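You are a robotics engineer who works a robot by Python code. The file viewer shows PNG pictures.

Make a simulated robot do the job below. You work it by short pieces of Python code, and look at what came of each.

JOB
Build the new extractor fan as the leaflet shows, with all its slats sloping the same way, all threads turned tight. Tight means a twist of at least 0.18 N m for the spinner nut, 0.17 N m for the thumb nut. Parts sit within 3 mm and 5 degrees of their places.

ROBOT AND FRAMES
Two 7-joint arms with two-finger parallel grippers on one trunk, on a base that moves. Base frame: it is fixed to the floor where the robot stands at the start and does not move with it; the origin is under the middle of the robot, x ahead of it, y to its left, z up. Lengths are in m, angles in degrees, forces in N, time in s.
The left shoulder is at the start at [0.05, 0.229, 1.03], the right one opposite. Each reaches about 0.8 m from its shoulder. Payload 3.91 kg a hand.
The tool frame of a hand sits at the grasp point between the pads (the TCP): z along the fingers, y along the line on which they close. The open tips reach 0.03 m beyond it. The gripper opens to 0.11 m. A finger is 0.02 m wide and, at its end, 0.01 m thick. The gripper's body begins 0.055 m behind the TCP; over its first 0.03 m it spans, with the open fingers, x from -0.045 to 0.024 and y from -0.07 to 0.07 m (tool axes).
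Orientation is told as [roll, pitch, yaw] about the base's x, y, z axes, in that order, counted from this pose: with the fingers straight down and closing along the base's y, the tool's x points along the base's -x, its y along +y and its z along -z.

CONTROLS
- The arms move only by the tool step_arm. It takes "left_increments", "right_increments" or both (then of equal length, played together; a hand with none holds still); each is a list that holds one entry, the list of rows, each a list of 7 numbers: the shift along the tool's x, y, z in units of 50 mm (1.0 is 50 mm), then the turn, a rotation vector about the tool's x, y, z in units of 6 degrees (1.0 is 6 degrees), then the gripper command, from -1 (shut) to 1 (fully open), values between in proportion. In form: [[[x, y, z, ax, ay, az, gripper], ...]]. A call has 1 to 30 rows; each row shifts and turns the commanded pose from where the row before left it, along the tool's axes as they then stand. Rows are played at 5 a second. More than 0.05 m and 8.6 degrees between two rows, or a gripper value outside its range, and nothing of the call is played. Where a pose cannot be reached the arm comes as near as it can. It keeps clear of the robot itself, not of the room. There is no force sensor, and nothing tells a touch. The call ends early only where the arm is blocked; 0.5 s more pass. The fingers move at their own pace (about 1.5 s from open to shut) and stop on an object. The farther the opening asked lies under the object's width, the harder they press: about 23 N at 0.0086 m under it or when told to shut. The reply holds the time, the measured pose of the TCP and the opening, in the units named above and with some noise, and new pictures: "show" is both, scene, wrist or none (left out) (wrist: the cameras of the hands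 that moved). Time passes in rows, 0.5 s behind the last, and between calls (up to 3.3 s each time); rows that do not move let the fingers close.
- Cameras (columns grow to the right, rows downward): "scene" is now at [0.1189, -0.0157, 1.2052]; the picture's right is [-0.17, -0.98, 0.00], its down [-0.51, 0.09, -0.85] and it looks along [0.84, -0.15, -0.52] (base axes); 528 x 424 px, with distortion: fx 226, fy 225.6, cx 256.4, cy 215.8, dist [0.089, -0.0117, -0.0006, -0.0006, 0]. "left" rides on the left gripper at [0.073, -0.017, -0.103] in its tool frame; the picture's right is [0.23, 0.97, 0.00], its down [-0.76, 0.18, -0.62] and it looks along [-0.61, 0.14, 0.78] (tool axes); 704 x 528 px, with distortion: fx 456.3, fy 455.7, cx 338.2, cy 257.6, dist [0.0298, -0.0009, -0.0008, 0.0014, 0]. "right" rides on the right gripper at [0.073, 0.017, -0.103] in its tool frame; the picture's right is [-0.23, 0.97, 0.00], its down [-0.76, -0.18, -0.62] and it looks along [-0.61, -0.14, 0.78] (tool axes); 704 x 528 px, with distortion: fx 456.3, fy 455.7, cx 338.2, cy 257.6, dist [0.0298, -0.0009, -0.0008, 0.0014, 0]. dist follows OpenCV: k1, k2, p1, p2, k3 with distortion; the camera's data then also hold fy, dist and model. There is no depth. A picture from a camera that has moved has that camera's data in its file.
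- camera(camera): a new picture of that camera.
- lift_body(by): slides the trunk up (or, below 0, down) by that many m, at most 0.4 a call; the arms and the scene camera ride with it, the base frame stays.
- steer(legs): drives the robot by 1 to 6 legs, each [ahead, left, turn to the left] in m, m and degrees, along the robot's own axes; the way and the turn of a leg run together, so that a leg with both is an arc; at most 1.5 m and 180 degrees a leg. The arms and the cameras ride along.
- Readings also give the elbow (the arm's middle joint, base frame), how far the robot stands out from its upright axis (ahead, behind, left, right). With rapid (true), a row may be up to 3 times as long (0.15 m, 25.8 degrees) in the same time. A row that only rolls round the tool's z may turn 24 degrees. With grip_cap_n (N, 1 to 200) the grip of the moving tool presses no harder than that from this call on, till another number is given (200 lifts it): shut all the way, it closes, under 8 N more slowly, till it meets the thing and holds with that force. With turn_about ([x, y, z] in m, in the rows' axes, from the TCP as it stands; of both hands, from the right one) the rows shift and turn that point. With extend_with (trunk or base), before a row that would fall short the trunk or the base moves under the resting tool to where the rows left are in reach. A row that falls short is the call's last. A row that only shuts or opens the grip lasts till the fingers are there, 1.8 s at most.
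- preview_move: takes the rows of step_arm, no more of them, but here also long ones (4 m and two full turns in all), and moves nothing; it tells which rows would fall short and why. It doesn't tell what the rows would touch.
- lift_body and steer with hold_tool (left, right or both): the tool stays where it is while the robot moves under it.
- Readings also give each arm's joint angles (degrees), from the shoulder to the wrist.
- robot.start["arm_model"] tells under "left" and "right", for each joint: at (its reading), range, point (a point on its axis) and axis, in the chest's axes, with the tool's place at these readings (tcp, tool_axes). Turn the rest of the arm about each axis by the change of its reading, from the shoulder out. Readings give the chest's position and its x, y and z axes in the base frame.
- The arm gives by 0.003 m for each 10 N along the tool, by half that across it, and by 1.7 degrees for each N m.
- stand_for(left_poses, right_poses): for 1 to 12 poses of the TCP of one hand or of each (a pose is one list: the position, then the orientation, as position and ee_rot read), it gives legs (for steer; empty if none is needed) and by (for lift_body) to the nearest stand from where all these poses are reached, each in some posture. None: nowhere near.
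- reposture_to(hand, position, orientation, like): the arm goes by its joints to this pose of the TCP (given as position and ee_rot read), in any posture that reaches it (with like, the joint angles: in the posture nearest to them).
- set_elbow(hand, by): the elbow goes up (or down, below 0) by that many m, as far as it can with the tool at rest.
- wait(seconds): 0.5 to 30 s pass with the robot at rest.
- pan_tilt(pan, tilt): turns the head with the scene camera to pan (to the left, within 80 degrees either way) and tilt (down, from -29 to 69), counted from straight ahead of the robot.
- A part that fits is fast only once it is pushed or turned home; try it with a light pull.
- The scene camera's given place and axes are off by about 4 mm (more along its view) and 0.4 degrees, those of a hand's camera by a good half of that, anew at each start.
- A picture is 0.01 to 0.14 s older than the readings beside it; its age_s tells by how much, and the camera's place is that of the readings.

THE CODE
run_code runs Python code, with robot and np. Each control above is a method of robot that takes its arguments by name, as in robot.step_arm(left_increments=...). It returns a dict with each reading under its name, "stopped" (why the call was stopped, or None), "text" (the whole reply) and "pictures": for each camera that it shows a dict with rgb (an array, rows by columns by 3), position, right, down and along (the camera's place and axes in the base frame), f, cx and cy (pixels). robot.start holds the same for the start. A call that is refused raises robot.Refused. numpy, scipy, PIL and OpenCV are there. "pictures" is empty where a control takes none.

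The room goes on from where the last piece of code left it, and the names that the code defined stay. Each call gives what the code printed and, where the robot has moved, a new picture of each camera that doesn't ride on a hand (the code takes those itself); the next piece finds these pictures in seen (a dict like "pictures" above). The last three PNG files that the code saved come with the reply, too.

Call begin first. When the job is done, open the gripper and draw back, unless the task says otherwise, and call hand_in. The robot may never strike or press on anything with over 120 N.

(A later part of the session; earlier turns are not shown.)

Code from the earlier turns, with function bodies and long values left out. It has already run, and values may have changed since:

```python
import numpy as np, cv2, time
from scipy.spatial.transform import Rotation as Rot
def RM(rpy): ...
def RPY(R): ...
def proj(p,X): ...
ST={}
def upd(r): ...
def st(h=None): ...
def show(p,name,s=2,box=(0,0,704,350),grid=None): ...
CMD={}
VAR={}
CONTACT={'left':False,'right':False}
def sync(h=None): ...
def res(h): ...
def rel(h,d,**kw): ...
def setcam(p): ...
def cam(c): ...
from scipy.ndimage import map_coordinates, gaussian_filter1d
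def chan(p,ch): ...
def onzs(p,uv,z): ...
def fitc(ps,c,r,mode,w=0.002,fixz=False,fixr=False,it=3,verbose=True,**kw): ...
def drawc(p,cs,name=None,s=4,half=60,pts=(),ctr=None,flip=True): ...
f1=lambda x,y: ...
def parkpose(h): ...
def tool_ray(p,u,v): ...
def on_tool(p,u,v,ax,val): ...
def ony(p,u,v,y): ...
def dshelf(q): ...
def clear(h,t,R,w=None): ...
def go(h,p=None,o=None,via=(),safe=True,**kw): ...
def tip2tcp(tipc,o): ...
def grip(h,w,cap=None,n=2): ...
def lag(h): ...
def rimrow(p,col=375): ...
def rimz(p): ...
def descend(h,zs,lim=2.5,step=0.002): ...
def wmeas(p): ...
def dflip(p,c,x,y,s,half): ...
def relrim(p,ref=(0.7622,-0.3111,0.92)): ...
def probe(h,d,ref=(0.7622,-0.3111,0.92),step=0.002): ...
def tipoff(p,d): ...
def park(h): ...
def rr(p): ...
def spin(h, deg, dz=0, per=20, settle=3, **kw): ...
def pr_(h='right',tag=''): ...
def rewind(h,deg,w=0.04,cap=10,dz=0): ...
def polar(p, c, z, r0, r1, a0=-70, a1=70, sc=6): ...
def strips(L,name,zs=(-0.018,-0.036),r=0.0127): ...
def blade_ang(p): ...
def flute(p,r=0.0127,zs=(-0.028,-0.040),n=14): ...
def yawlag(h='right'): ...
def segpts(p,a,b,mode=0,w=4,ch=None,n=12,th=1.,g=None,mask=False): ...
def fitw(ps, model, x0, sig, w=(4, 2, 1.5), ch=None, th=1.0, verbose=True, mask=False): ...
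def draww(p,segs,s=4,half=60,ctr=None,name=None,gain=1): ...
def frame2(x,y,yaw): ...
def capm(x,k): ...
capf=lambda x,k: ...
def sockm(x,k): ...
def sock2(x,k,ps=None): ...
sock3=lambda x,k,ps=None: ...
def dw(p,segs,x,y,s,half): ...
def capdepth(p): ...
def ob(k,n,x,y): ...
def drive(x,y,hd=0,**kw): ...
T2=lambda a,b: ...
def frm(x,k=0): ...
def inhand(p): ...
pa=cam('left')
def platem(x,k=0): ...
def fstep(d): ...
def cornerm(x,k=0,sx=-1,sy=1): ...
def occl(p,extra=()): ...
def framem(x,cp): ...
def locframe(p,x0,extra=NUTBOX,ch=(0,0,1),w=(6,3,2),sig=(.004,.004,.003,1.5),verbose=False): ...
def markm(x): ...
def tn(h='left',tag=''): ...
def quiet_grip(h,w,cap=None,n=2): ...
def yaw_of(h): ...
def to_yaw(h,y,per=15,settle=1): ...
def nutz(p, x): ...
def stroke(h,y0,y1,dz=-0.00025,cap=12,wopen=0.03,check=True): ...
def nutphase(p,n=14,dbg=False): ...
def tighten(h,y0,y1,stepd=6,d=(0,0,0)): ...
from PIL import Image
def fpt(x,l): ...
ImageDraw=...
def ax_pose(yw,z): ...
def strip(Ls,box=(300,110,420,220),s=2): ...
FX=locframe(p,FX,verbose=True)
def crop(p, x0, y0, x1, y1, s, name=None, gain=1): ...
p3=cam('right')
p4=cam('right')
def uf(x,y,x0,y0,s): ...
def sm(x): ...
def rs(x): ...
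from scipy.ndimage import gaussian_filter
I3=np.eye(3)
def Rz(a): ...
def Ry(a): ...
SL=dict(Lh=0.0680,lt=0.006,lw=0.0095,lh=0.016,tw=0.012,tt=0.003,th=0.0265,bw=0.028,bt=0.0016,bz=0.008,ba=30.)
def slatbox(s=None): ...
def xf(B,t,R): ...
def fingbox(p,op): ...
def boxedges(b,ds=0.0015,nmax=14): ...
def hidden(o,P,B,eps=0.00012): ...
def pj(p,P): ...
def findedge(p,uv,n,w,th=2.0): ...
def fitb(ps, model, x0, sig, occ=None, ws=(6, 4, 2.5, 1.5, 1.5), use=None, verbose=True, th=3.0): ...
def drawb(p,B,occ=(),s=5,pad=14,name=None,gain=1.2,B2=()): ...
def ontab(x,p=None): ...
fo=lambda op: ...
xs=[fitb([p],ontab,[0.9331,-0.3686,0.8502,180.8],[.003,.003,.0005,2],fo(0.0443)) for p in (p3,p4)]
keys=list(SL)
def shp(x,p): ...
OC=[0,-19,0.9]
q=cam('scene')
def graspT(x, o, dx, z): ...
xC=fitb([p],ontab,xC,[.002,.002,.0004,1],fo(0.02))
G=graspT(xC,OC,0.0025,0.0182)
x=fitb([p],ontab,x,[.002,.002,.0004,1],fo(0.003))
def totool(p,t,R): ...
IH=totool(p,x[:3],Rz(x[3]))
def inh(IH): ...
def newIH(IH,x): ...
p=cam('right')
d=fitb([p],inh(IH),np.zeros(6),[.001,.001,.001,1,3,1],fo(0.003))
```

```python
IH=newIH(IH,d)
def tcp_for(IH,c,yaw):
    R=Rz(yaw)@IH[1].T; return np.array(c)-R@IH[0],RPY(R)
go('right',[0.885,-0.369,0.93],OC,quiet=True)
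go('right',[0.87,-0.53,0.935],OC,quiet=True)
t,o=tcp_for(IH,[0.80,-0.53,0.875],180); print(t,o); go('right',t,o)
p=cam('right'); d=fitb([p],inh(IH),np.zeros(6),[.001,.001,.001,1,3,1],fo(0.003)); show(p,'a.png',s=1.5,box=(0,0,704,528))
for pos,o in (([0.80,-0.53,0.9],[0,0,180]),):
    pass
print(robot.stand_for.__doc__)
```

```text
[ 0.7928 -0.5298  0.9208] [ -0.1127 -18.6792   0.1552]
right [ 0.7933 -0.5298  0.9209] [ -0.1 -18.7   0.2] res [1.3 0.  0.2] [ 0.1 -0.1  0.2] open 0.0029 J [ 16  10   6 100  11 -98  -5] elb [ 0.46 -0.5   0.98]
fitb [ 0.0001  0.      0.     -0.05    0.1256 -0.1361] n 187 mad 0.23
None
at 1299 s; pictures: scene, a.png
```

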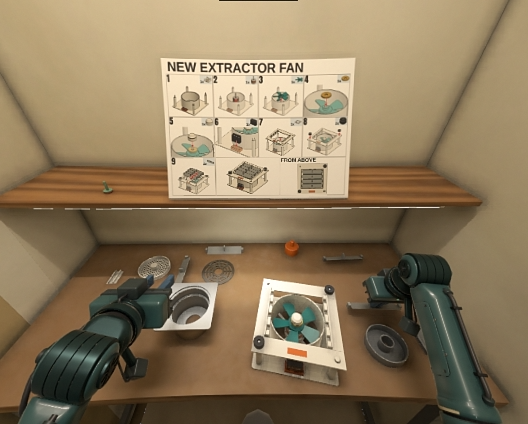

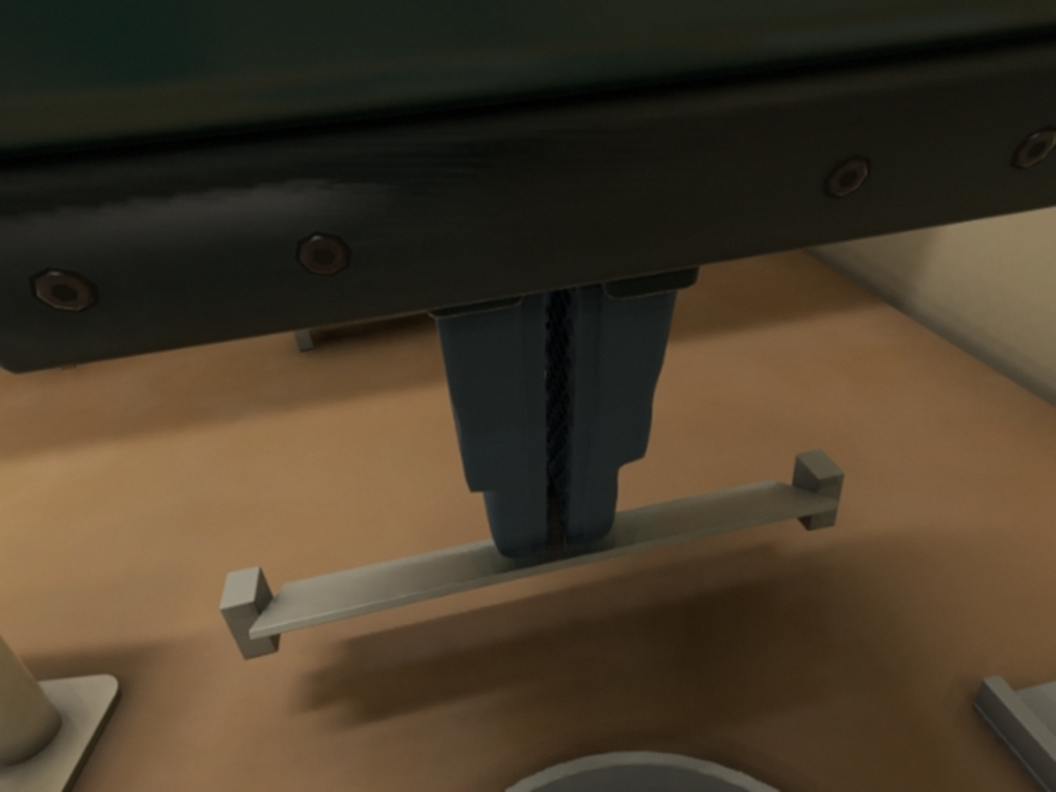

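```python
IH=newIH(IH,d)
t,o=tcp_for(IH,[0.80,-0.53,0.854],180); go('right',t,o,quiet=True); CONTACT['right']=True
t,o=tcp_for(IH,[0.80,-0.53,0.8497],180); go('right',t,o,step=0.002,check=False); print(lag('right')[1:])
grip('right',0.02); CONTACT['right']=False; VAR['right'][0]+=0.3
rel('right',[-0.01,0,0.04],quiet=True); p=cam('right'); xS=fitb([p],ontab,[0.80,-0.53,0.8503,180],[.003,.003,.0004,2],fo(0.02))
go('right',[0.78,-0.53,0.99],[0,-25,0],quiet=True)
drive(0.29,-0.135,0); st()
go('right',[0.78,-0.52,0.96],[0,0,0]); 
```

```text
right [ 0.793  -0.5297  0.8955] [ -0.2 -18.6   0.3] res [-0.1  0.3 -0.7] [ 0.2 -0.5  0.1] open 0.0029 J [ 14  10   6  97  10 -93  -5] elb [ 0.45 -0.5   0.98]
(array([-0.5311,  0.0203, -0.1358]), array([ 0.1595, -0.5456,  0.1452]))
right opening 0.0201 res [ 0.7  0.1 -1.1]
fitb [  0.8005  -0.53     0.8503 179.9803] n 238 mad 0.34
base [ 0.2908 -0.1379 -0.4   ] out [0.498, 0.295, 0.345, 0.365]
left [0.7152 0.0737 1.0513] [  0.5 -65.1  -1. ] open 0.0327 J [-10.5, 11.9, -9.9, 139.6, -7.2, -64.0, 16.8] elb [0.304 0.156 0.971]
right [ 0.7628 -0.4451  0.9899] [ -0.1 -24.9  -0.1] open 0.0201 J [16.2, 10.9, 7.7, 112.7, 12.3, -105.1, -3.0] elb [ 0.441 -0.426  0.979]
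base [ 0.2908 -0.1379] -0.4 chest z 1.2713 out [0.498, 0.295, 0.345, 0.365]
right [ 0.7798 -0.52    0.9599] [0.2 0.1 0.1] res [-0.2 -0.  -0. ] [0.1 0.1 0. ] open 0.0201 J [  32   23    2   82   21 -115   -5] elb [ 0.5  -0.49  1.04]
at 1309 s; pictures: scene
```

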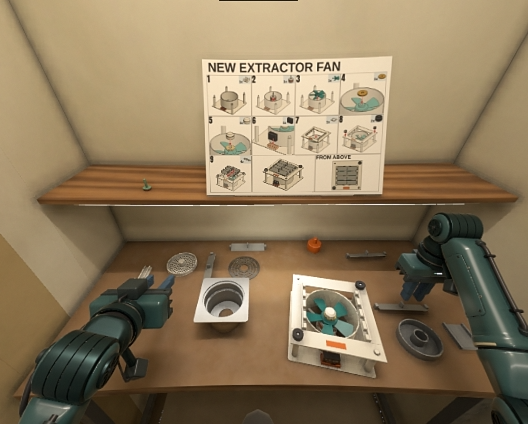

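```python
upd(robot.set_elbow(hand='right',by=0.09)); st('right'); sync('right')
go('right',[0.79,-0.528,0.94],[0,0,0])
go('right',[0.80,-0.53,0.93],[0,0,-179.9],via=[([0.79,-0.528,0.94],[0,0,-60]),([0.79,-0.528,0.94],[0,0,-120])])
p=cam('right'); xS=fitb([p],ontab,xS,[.005,.005,.0004,2],fo(0.02),ws=(12,8,5,3,1.5,1.5)); drawb(p,ontab(xS),fingbox(p,.02),name='a.png')
```

```text
right [ 0.7795 -0.5203  0.9599] [0.1 0.2 0.1] open 0.0201 J [42.9, 50.1, -39.5, 82.4, 60.8, -96.0, 17.5] elb [ 0.491 -0.593  1.128]
right [ 0.79   -0.528   0.9397] [-0.2 -0.1 -0. ] res [ 0.   0.  -0.2] [-0.1 -0.  -0. ] open 0.0201 J [ 43  48 -40  77  59 -93  15] elb [ 0.5  -0.59  1.12]
right [ 0.8    -0.5293  0.93  ] [  -0.     0.1 -180. ] res [-0.   0.9  0.1] [ 0.1 -0.2 -0.1] open 0.0201 J [  34   23    0   73   20 -108  173] elb [ 0.51 -0.49  1.05]
!! big residual right [-3.4 -2.3 -1.3]
fitb [  0.8004  -0.5292   0.8503 180.3122] n 195 mad 0.49
at 1318 s; pictures: scene, a.png
```

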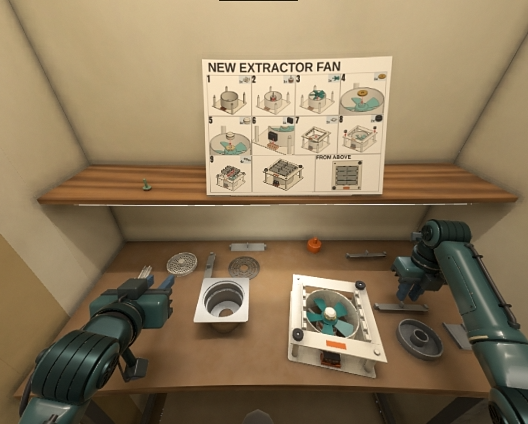

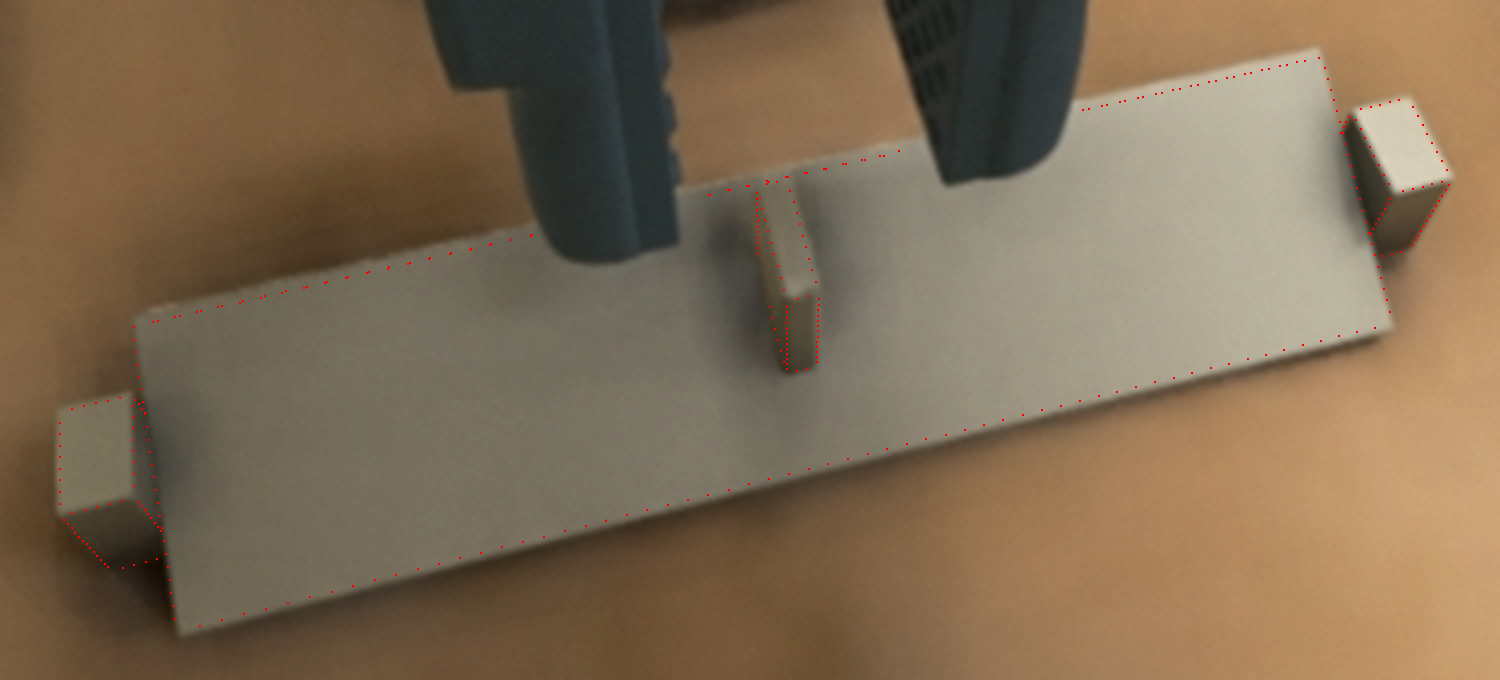

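```python
p5=cam('right'); print(lag('right')[1:])
PS=[p3,p4,p5]
def shp(x,p): k=4*[q is p for q in PS].index(True); return xf(slatbox(dict(zip(keys,x[12:]))),x[k:k+3],Rz(x[k+3]))
x=fitb(PS,shp,np.r_[xs[0],xs[1],xS,[SL[k] for k in keys]],[.002,.002,.0005,1]*3+[.0005]*10+[2],lambda p:fingbox(p,0.02 if p is p5 else 0.0443),ws=(3,2,1.5,1.5)); print({k:float(v) for k,v in zip(keys,x[12:].round(5))})
drawb(p5,shp(x,p5),fingbox(p5,.02),name='a.png'); xsh=x
```

```text
(array([-1.7255, -0.6974, -0.6408]), array([ 0.0602, -0.1807, -0.1203]))
fitb [  0.9328  -0.3691   0.8504 180.9312   0.9324  -0.369    0.8502 180.9046
   0.8003  -0.5292   0.8504 180.2556   0.0681   0.0066   0.0098   0.0162
   0.0116   0.0029   0.0268   0.0286   0.0019   0.0081  28.7642] n 609 mad 0.22
{'Lh': 0.06809, 'lt': 0.00659, 'lw': 0.00983, 'lh': 0.01615, 'tw': 0.01159, 'tt': 0.00291, 'th': 0.0268, 'bw': 0.02858, 'bt': 0.00193, 'bz': 0.00815, 'ba': 28.76417}
at 1318 s; pictures: a.png
```

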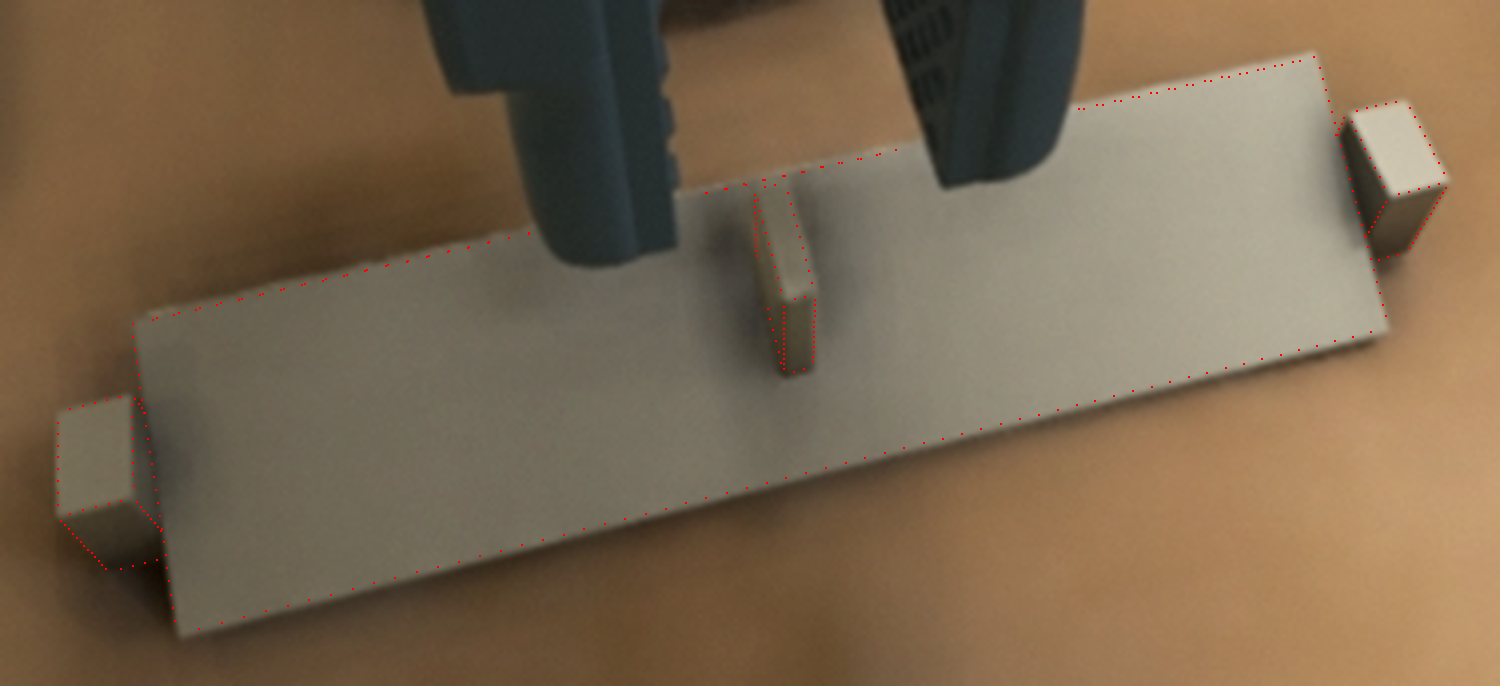

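```python
SL.update(Lh=0.0681,lt=0.0066,lw=0.0099,lh=0.0161,tw=0.0117,th=0.0268,bw=0.029,bt=0.002,bz=0.0081,ba=28.8)
def wrap(a): return (a+180)%360-180
def pick_vert(h,xS,op=0.02):
    o=[0,0,wrap(xS[3])]; G=graspT(xS,o,-0.001,0.0165)
    go(h,G+[0,0,0.012],o,quiet=True); p=cam(h); xS=fitb([p],ontab,xS,[.002,.002,.0004,1],fo(op)); o=[0,0,wrap(xS[3])]
    G=graspT(xS,o,-0.001,0.0165)-(p['est'][0]-CMD[h][0])*0.5
    go(h,G,o,step=0.004); p=cam(h); x=fitb([p],ontab,xS,[.002,.002,.0004,1],fo(op)); print('slat in tool before',totool(p,x[:3],I3)[0])
    CONTACT[h]=True; grip(h,0.0,cap=200,n=3); p=cam(h); x=fitb([p],ontab,x,[.002,.002,.0004,1],fo(0.003)); IH=totool(p,x[:3],Rz(x[3]))
    rel(h,[0,0,0.012],quiet=True); CONTACT[h]=False; p=cam(h); d=fitb([p],inh(IH),np.zeros(6),[.001,.001,.001,1,2,1],fo(0.003)); IH=newIH(IH,d)
    print('IH',IH[0],Rot.from_matrix(np.diag([-1,1,-1])@IH[1]).as_rotvec(degrees=True),ST[h+'_opening']); drawb(p,inh(IH)(np.zeros(6),p),fingbox(p,.003),name='a.png'); return IH
IH=pick_vert('right',xS)
```

```text
fitb [  0.7998  -0.5301   0.8503 180.1723] n 205 mad 0.41
right [ 0.8011 -0.5297  0.897 ] [   0.    -0.  -179.8] res [1.  0.9 0.6] [-0.   0.2  0.3] open 0.0201 J [  33   22   -1   68   20 -103  172] elb [ 0.51 -0.48  1.04]
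fitb [  0.8001  -0.5299   0.8503 180.2144] n 199 mad 0.35
slat in tool before [-0.0005  0.      0.0467]
right opening 0.0031 res [1.3 1.  0.7]
fitb [  0.8003  -0.5299   0.8506 179.9733] n 147 mad 0.34
fitb [-0.0001 -0.      0.0002  0.1092 -0.2349 -0.0793] n 153 mad 0.29
IH [-0.0007 -0.0003  0.0468] [ 0.1003 -0.058  -0.0135] 0.0031
at 1322 s; pictures: scene, a.png
```

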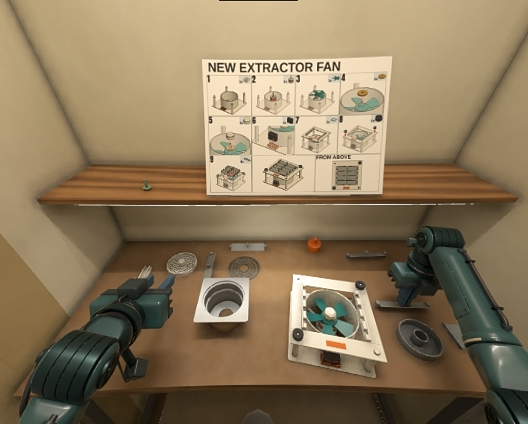

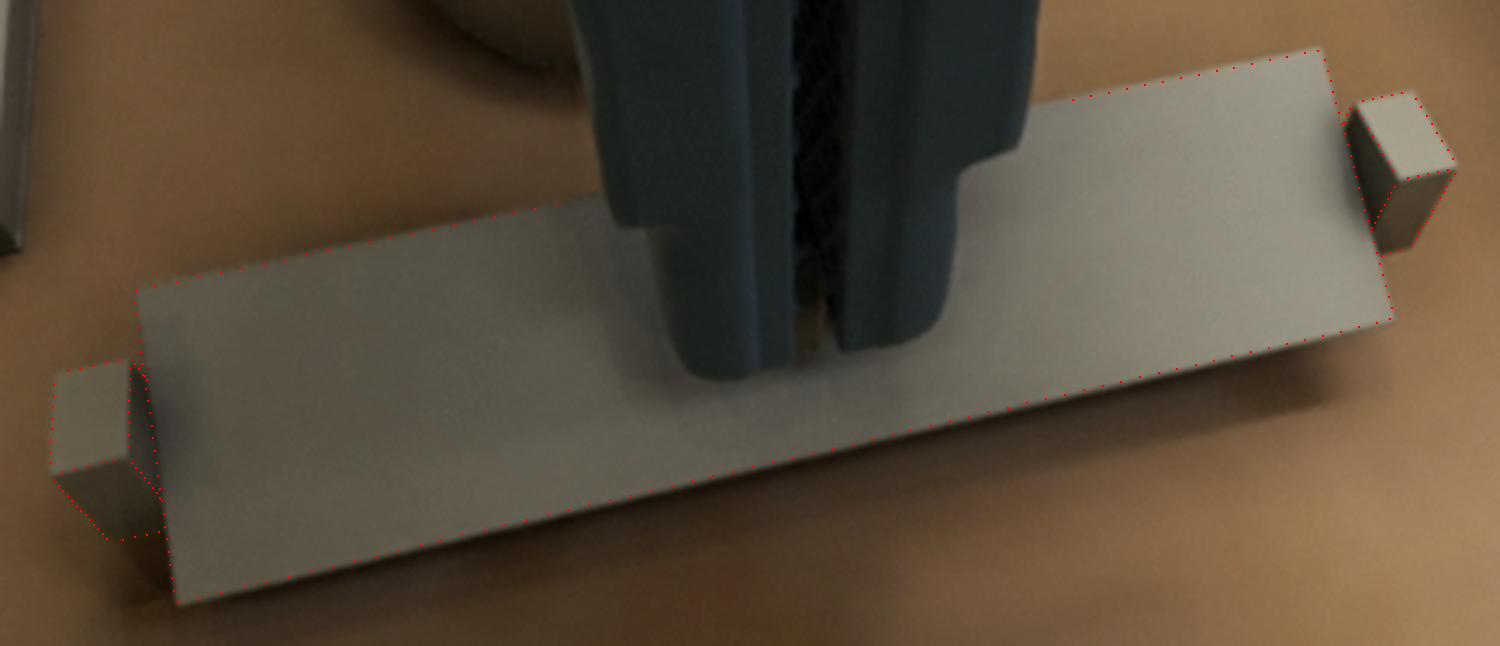

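```python
go('right',[0.765,-0.53,1.01],[0,0,-170],via=[([0.785,-0.53,0.95],[0,0,-178])])
go('right',[0.765,-0.50,1.015],[0,0,-9.5],via=[([0.765,-0.53,1.015],[0,0,-120]),([0.765,-0.52,1.015],[0,0,-60])])
go('right',[0.745,-0.316,1.012],[0,0,-9.5]); pa=cam('right'); d=fitb([pa],inh(IH),np.zeros(6),[.001,.001,.001,1,2,1],fo(0.003))
def SBOX(p,IH):
    T,Q=p['est']; return [[T+Q@(IH[0]+IH[1]@np.array([a,b,c])) for a in(-.016,.016) for b in(-.071,.071) for c in(0,.017)]]
x=locframe(pa,FX,verbose=True); show(pa,'a.png',s=2,box=(0,0,704,400))
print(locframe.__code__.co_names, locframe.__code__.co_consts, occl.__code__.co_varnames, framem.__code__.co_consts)
```

```text
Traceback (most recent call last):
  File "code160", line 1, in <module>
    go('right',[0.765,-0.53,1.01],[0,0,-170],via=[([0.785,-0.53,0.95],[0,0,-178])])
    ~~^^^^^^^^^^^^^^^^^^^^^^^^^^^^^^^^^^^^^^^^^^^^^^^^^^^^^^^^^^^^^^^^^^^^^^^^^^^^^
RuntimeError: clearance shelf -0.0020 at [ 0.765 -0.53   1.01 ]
at 1322 s; pictures: none, as the robot has not moved
```

```python
go('right',[0.77,-0.535,0.965],[0,0,-170],via=[([0.785,-0.533,0.95],[0,0,-178])])
go('right',[0.765,-0.53,1.012],[0,0,-9.5],via=[([0.765,-0.535,0.97],[0,0,-120]),([0.765,-0.535,0.99],[0,0,-60])])
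go('right',[0.745,-0.316,1.012],[0,0,-9.5]); pa=cam('right'); d=fitb([pa],inh(IH),np.zeros(6),[.001,.001,.001,1,2,1],fo(0.003))
x=locframe(pa,FX,verbose=True); show(pa,'a.png',s=2,box=(0,0,704,400))
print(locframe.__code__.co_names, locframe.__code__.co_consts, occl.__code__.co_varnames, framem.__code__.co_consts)
```

```text
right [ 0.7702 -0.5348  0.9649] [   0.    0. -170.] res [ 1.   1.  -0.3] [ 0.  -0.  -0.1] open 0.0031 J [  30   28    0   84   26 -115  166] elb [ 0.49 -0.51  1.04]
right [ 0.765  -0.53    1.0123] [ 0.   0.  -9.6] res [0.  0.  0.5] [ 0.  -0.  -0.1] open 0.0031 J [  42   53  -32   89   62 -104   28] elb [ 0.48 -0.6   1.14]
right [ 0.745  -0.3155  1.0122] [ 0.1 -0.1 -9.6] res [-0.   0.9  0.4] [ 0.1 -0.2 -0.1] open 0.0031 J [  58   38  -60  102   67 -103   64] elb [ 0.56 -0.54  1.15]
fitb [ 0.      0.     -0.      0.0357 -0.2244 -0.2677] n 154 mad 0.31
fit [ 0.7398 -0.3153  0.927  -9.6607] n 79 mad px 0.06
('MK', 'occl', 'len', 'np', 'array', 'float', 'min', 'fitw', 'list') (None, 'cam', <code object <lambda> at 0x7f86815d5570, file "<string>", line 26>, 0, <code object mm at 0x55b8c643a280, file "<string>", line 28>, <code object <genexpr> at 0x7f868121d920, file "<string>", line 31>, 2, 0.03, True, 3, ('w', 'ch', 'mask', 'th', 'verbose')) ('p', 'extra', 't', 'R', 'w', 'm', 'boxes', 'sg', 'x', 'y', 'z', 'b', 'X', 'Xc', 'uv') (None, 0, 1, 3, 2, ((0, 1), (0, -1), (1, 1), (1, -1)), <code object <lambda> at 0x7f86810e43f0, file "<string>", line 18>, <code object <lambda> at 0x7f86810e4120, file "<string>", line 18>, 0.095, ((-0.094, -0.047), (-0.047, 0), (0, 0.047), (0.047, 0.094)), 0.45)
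at 1332 s; pictures: scene, a.png
```

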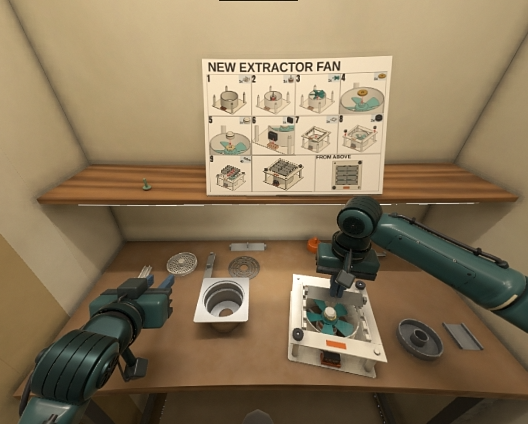

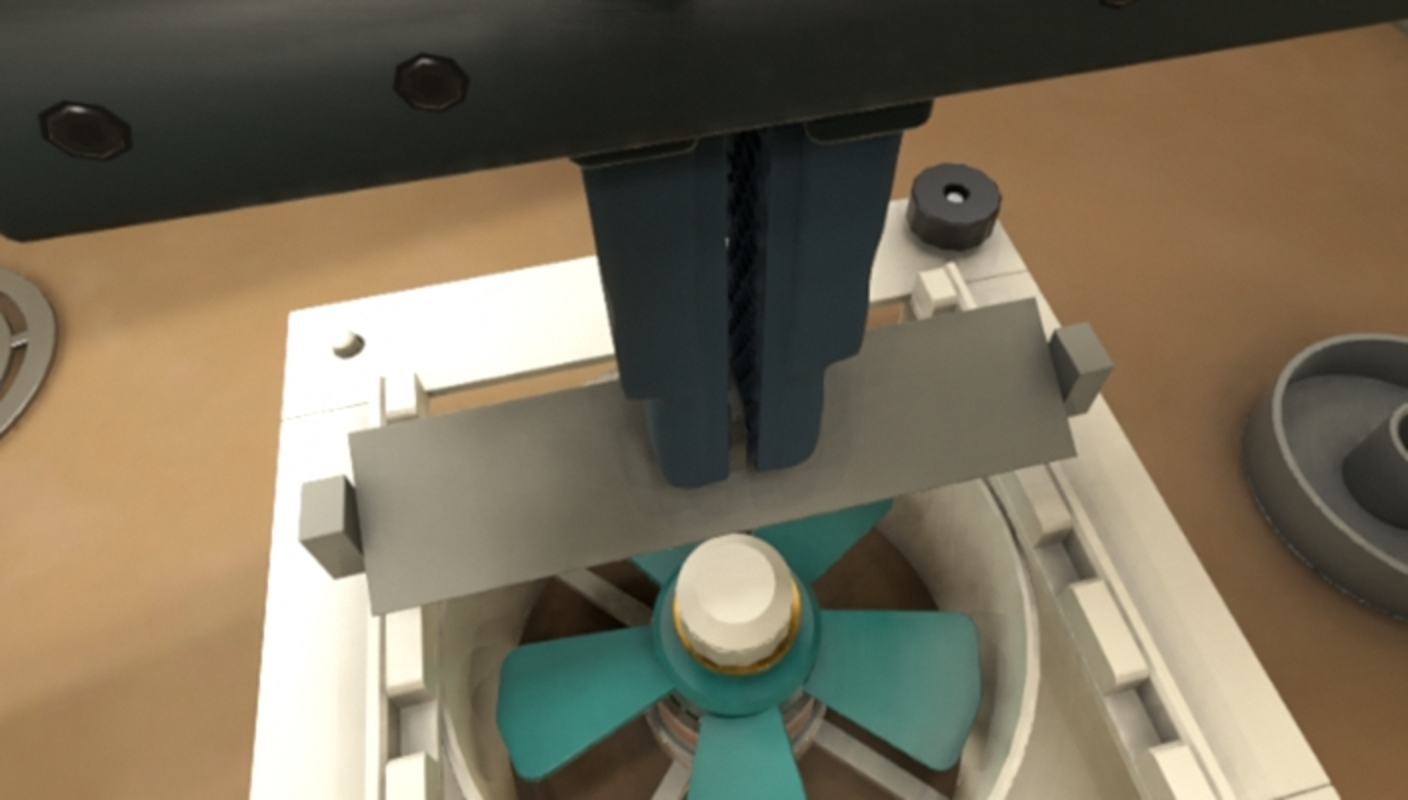

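```python
go('right',[0.785,-0.323,0.997],[0,0,-9.5],quiet=True); pb=cam('right')
go('right',[0.76,-0.40,1.0],[0,0,-70],quiet=True); pc=cam('right')
go('right',[0.76,-0.27,1.0],[0,0,55],via=[([0.76,-0.32,1.0],[0,0,-10])],quiet=True); pd_=cam('right')
show(pb,'a.png',s=2); show(pc,'b.png',s=2); show(pd_,'c.png',s=2)
```

```text
at 1340 s; pictures: scene, a.png, b.png, c.png
```

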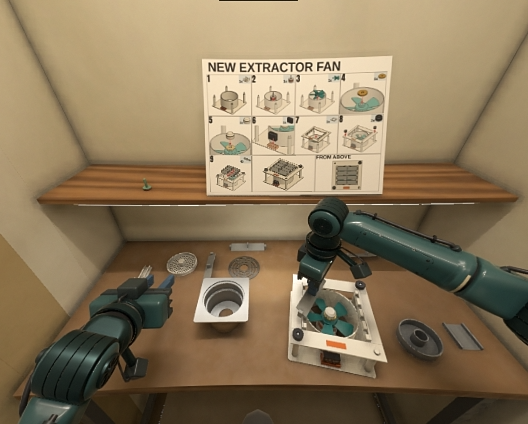

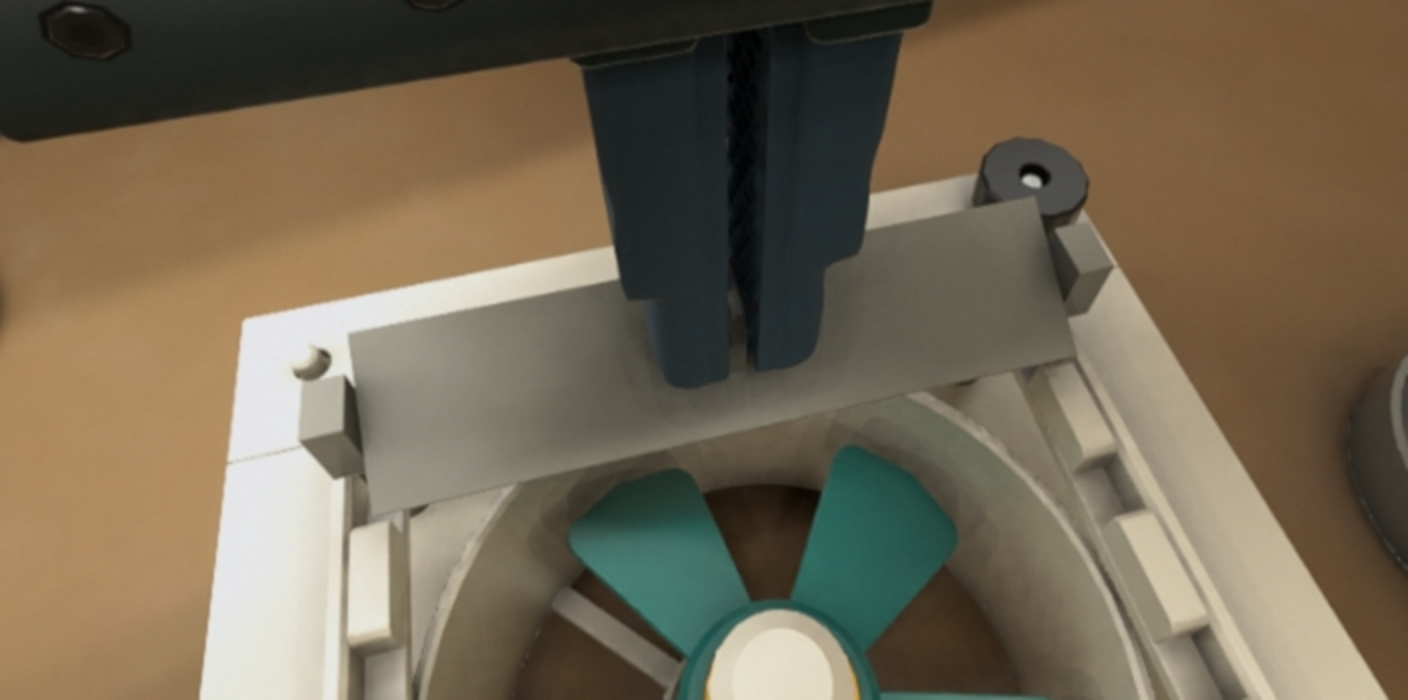

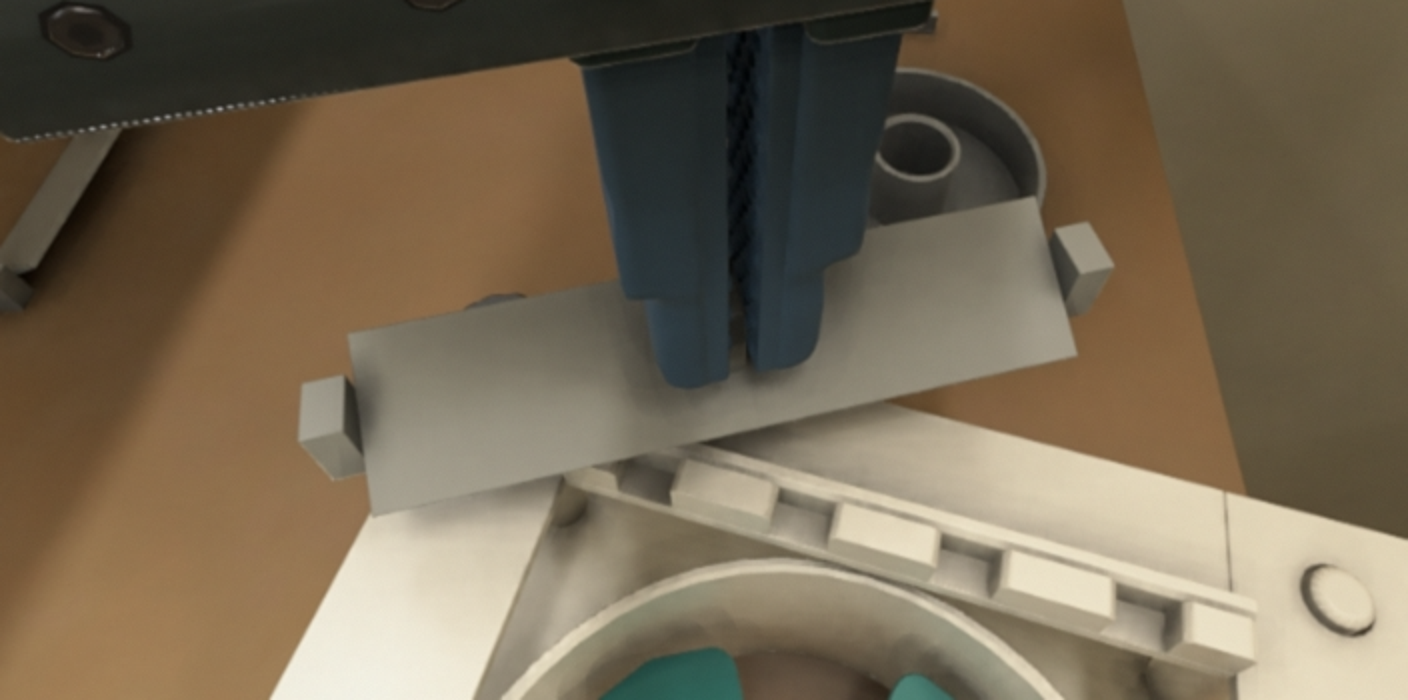

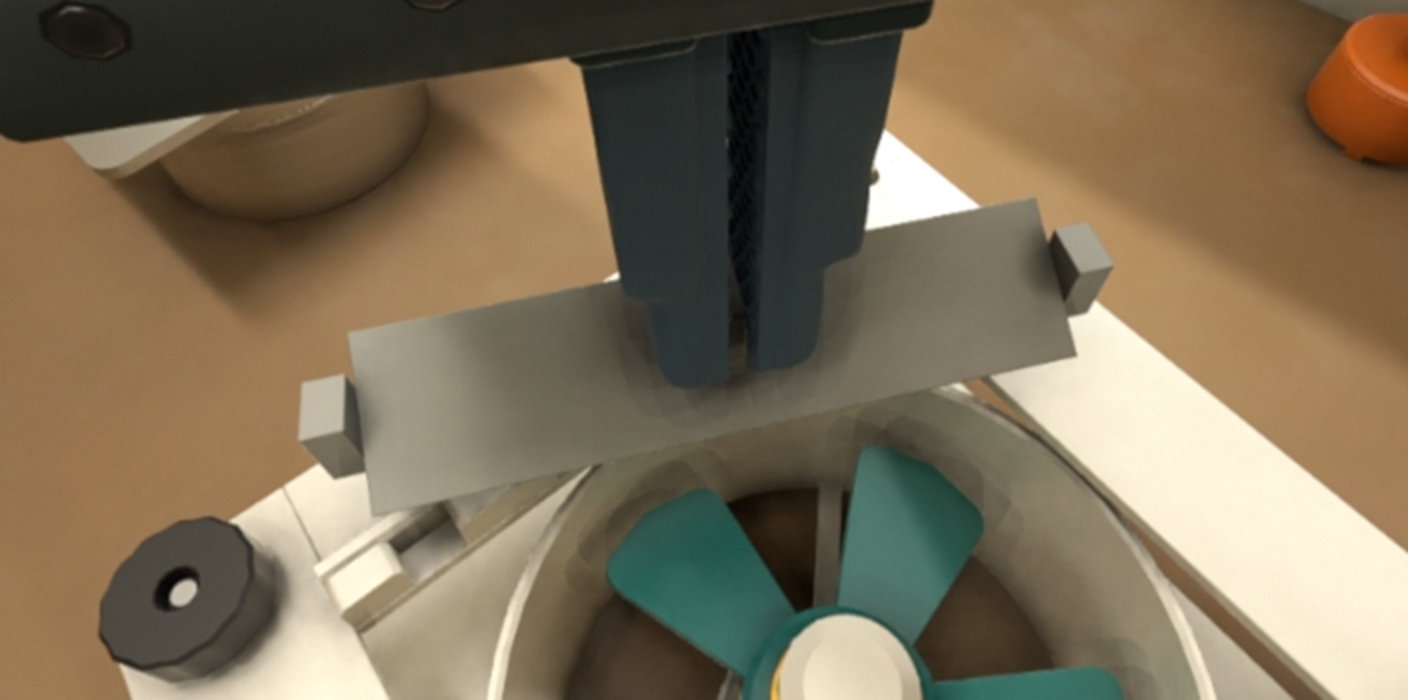

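```python
FR=dict(sw=0.0110,bi=0.0625,bo=0.0688,bh=0.009,wi=0.0695,wo=0.072,wh=0.009,xe=0.060,win=0.062,out=0.095)
def bx(x0,x1,y0,y1,z0,z1): return (np.array([x0+x1,y0+y1,z0+z1])/2,I3,np.abs([x1-x0,y1-y0,z1-z0])/2)
def framebox(f=None):
    f=f or FR; B=[]; h=f['sw']/2; xs=[-f['xe'],-0.045-h,-0.045+h,-0.015-h,-0.015+h,0.015-h,0.015+h,0.045-h,0.045+h,f['xe']]
    for s in(1,-1):
        for i in range(5): B.append(bx(xs[2*i],xs[2*i+1],s*f['bi'],s*f['bo'],0,f['bh']))
        B.append(bx(-f['xe'],f['xe'],s*f['wi'],s*f['wo'],0,f['wh']))
    for s in(1,-1): B+=[bx(-f['win'],f['win'],s*f['win'],s*f['out'],-0.003,0),bx(s*f['win'],s*f['out'],-f['out'],f['out'],-0.003,0)]
    return B
def onframe(x,p=None): return xf(framebox(),np.array(x[:3]),Rz(x[3]))
def nutb(x): return xf([bx(s*0.068,s*0.092,-s*0.068,-s*0.092,0,0.016) for s in(1,-1)],np.array(x[:3]),Rz(x[3]))
def grow(B,e=0.001): return [(c,Q,h+e) for c,Q,h in B]
occH=lambda p: fingbox(p,.003)+grow(inh(IH)(np.zeros(6),p))+nutb(FX)
PS=[pa,pb,pc,pd_]; X=[fitb([p],onframe,x,[.002,.002,.001,1],occH,ws=(4,2.5,1.5,1.5)) for p in PS]
fk_=list(FR)
def shp(x,p): k=4*[q is p for q in PS].index(True); return xf(framebox(dict(zip(fk_,x[16:]))),x[k:k+3],Rz(x[k+3]))
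xx=fitb(PS,shp,np.r_[np.concatenate(X),[FR[k] for k in fk_]],[.002,.002,.001,1]*4+[.0007]*9+[1e-5],occH,ws=(3,2,1.5,1.5)); print({k:float(v) for k,v in zip(fk_,xx[16:].round(5))})
drawb(pc,shp(xx,pc)[6:12],occH(pc),name='a.png',gain=1,s=8); drawb(pb,shp(xx,pb),occH(pb),name='b.png',gain=1); crop(pc,330,390,640,520,4.8,'c.png')
```

```text
fitb [ 0.7398 -0.3153  0.927  -9.6383] n 402 mad 0.38
fitb [ 0.7402 -0.315   0.9267 -9.6487] n 275 mad 0.4
fitb [ 0.7409 -0.3154  0.9272 -9.602 ] n 336 mad 0.3
fitb [ 0.7402 -0.3159  0.9274 -9.6535] n 137 mad 0.25
fitb [ 0.7399 -0.3153  0.9269 -9.642   0.7402 -0.315   0.9267 -9.6518  0.7409
 -0.3156  0.9267 -9.5647  0.7401 -0.3159  0.9276 -9.6142  0.0109  0.0624
  0.069   0.009   0.0689  0.0724  0.009   0.0604  0.0619  0.095 ] n 1162 mad 0.2
{'sw': 0.01091, 'bi': 0.06243, 'bo': 0.06896, 'bh': 0.009, 'wi': 0.0689, 'wo': 0.07237, 'wh': 0.009, 'xe': 0.06044, 'win': 0.06187, 'out': 0.095}
at 1340 s; pictures: a.png, b.png, c.png
```

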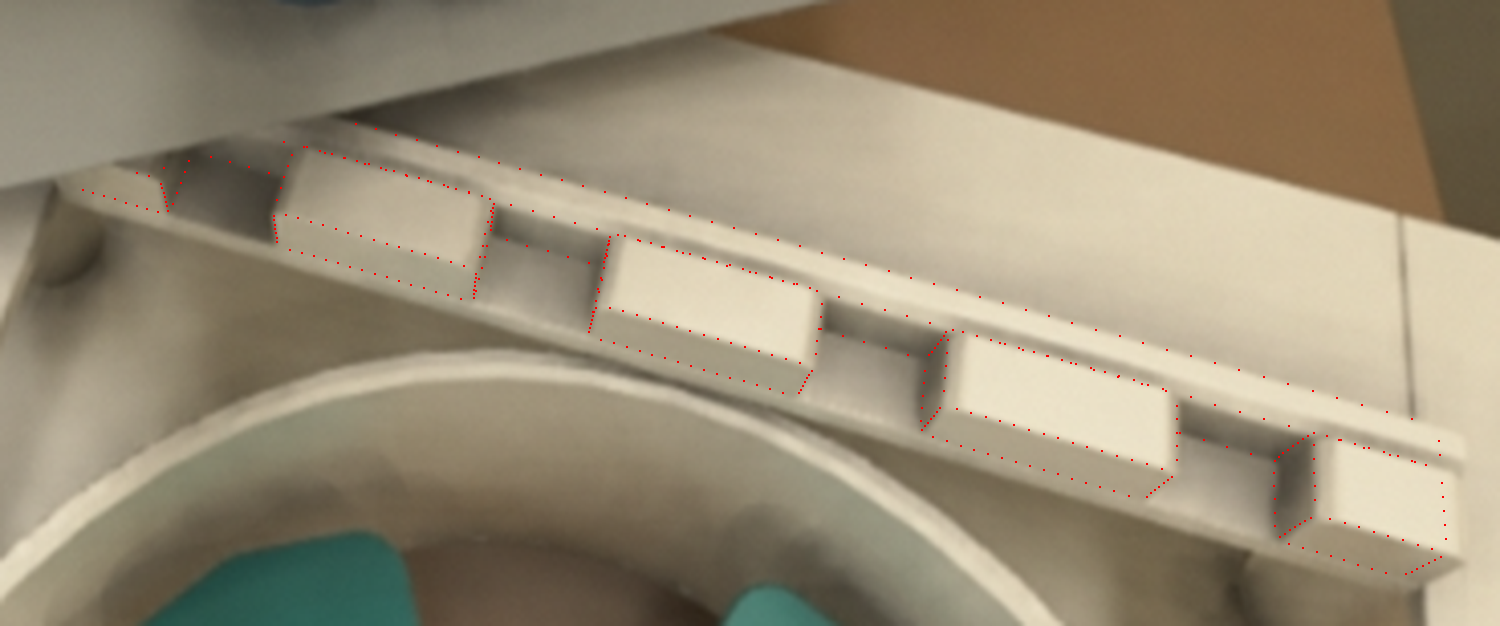

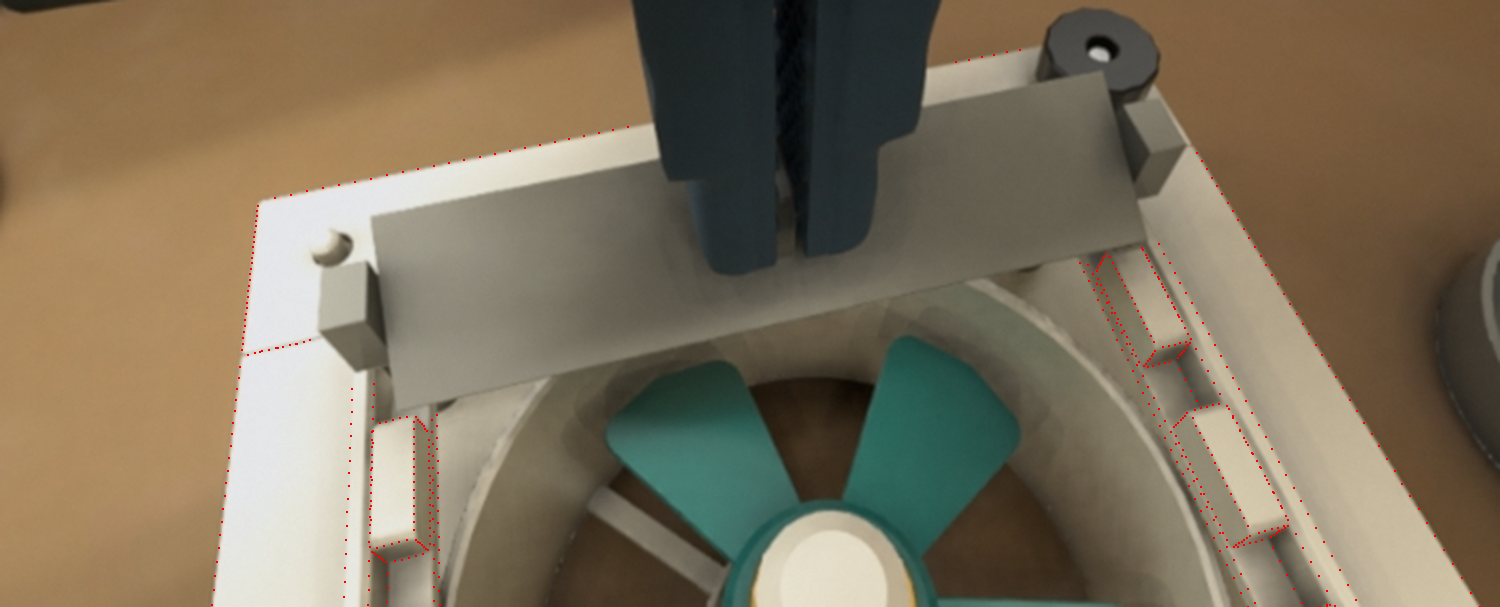

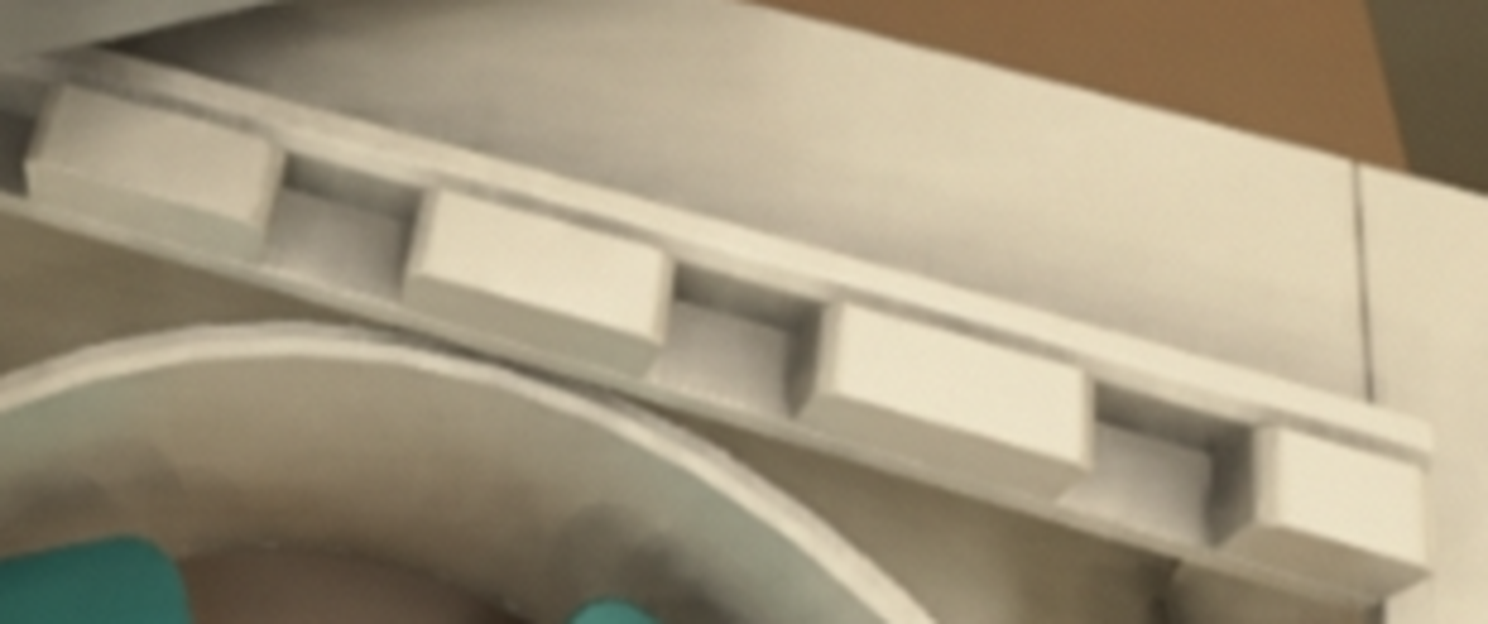

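```python
FR.update(sw=0.011,bi=0.0624,bo=0.069,wi=0.069,wo=0.0723,xe=0.062,win=0.062)
FX=np.array([0.7402,-0.3152,0.9268,-9.65]); PLACED=[]
def placedb(x): return [b for s in PLACED for b in xf(slatbox(),fpt(x,[s,0,0]),Rz(x[3]))]
def meas(h,sx,verbose=True,ws=(4,2.5,1.5,1.5)):
    global FXl
    p,e,ea=lag(h); d=fitb([p],inh(IH),np.zeros(6),[.0005,.0005,.0005,1,1,1],fo(0.003),ws=(3,1.5,1.5),verbose=False); ih=newIH(IH,d)
    x=fitb([p],onframe,FX,[.002,.002,.001,1],lambda p: fingbox(p,.003)+grow(inh(IH)(d,p))+nutb(FX)+grow(placedb(FX)),ws=ws,verbose=False); FXl=x
    T,Q=p['est']; c=Rz(x[3]).T@(T+Q@ih[0]-x[:3])-[sx,0,0]; a=Rot.from_matrix(Rz(x[3]).T@Q@ih[1]).as_rotvec(degrees=True)
    if verbose: print('cmd z',CMD[h][0][2].round(4),'slat-slot mm',(c*1e3).round(2),'deg',a.round(2),'| lag',e.round(1),ea.round(1),'| slip',(d[:3]*1e3).round(1),d[3:].round(1),'| frame',x.round(4))
    p['dd']=d; p['fx']=x
    return p,c,a,e
def align(h,sx,z,n=2,gain=0.85):
    for k in range(n):
        p,c,a,e=meas(h,sx); R=Rz(FX[3]); t,Q=CMD[h]; dR=Rot.from_rotvec(-gain*np.radians(R@(a*[1,0,1]))).as_matrix(); foot=t+Q@IH[0]
        foot2=foot-R@np.r_[gain*c[:2],c[2]-z]; Q2=dR@Q; go(h,foot2-Q2@IH[0],RPY(Q2),quiet=True,step=0.004)
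    return meas(h,sx)
def drawm(p,name): drawb(p,inh(IH)(p['dd'],p),fingbox(p,.003)+nutb(p['fx'])+placedb(p['fx']),name=name,gain=1,B2=onframe(p['fx'])[:12],pad=30)
t,o=tcp_for(IH,fpt(FX,[0.045,0,0.022]),FX[3]); go('right',t,o,via=[([0.76,-0.30,1.0],[0,0,10])])
p,c,a,e=align('right',0.045,0.012); drawm(p,'a.png')
```

```text
right [ 0.7839 -0.3224  0.9954] [-0.1  0.1 -9.6] res [-0.3 -0.4 -0.4] [-0.1  0.   0. ] open 0.0031 J [  59   35  -61   91   65 -100   57] elb [ 0.57 -0.53  1.14]
cmd z 0.9953 slat-slot mm [-0.42  0.29 21.92] deg [-0.04 -0.06 -0.28] | lag [-0.3  0.1 -0.4] [-0.1  0.   0. ] | slip [0.1 0.  0.1] [-0.  -0.1 -0.3] | frame [ 0.7403 -0.3155  0.9265 -9.6145]
cmd z 0.9856 slat-slot mm [-0.41 -0.3  12.45] deg [ 0.05  0.07 -0.22] | lag [-0.3 -0.2  0.4] [-0.   0.  -0.2] | slip [0.  0.  0.1] [ 0.  -0.  -0.3] | frame [ 0.7405 -0.3154  0.9265 -9.6136]
cmd z 0.9851 slat-slot mm [-0.4  -0.43 12.37] deg [0.09 0.06 0.36] | lag [-0.6 -0.6 -0.1] [ 0.1 -0.1  0.1] | slip [0. 0. 0.] [ 0.   0.  -0.2] | frame [ 0.7408 -0.3151  0.9259 -9.7767]
at 1345 s; pictures: scene, a.png
```

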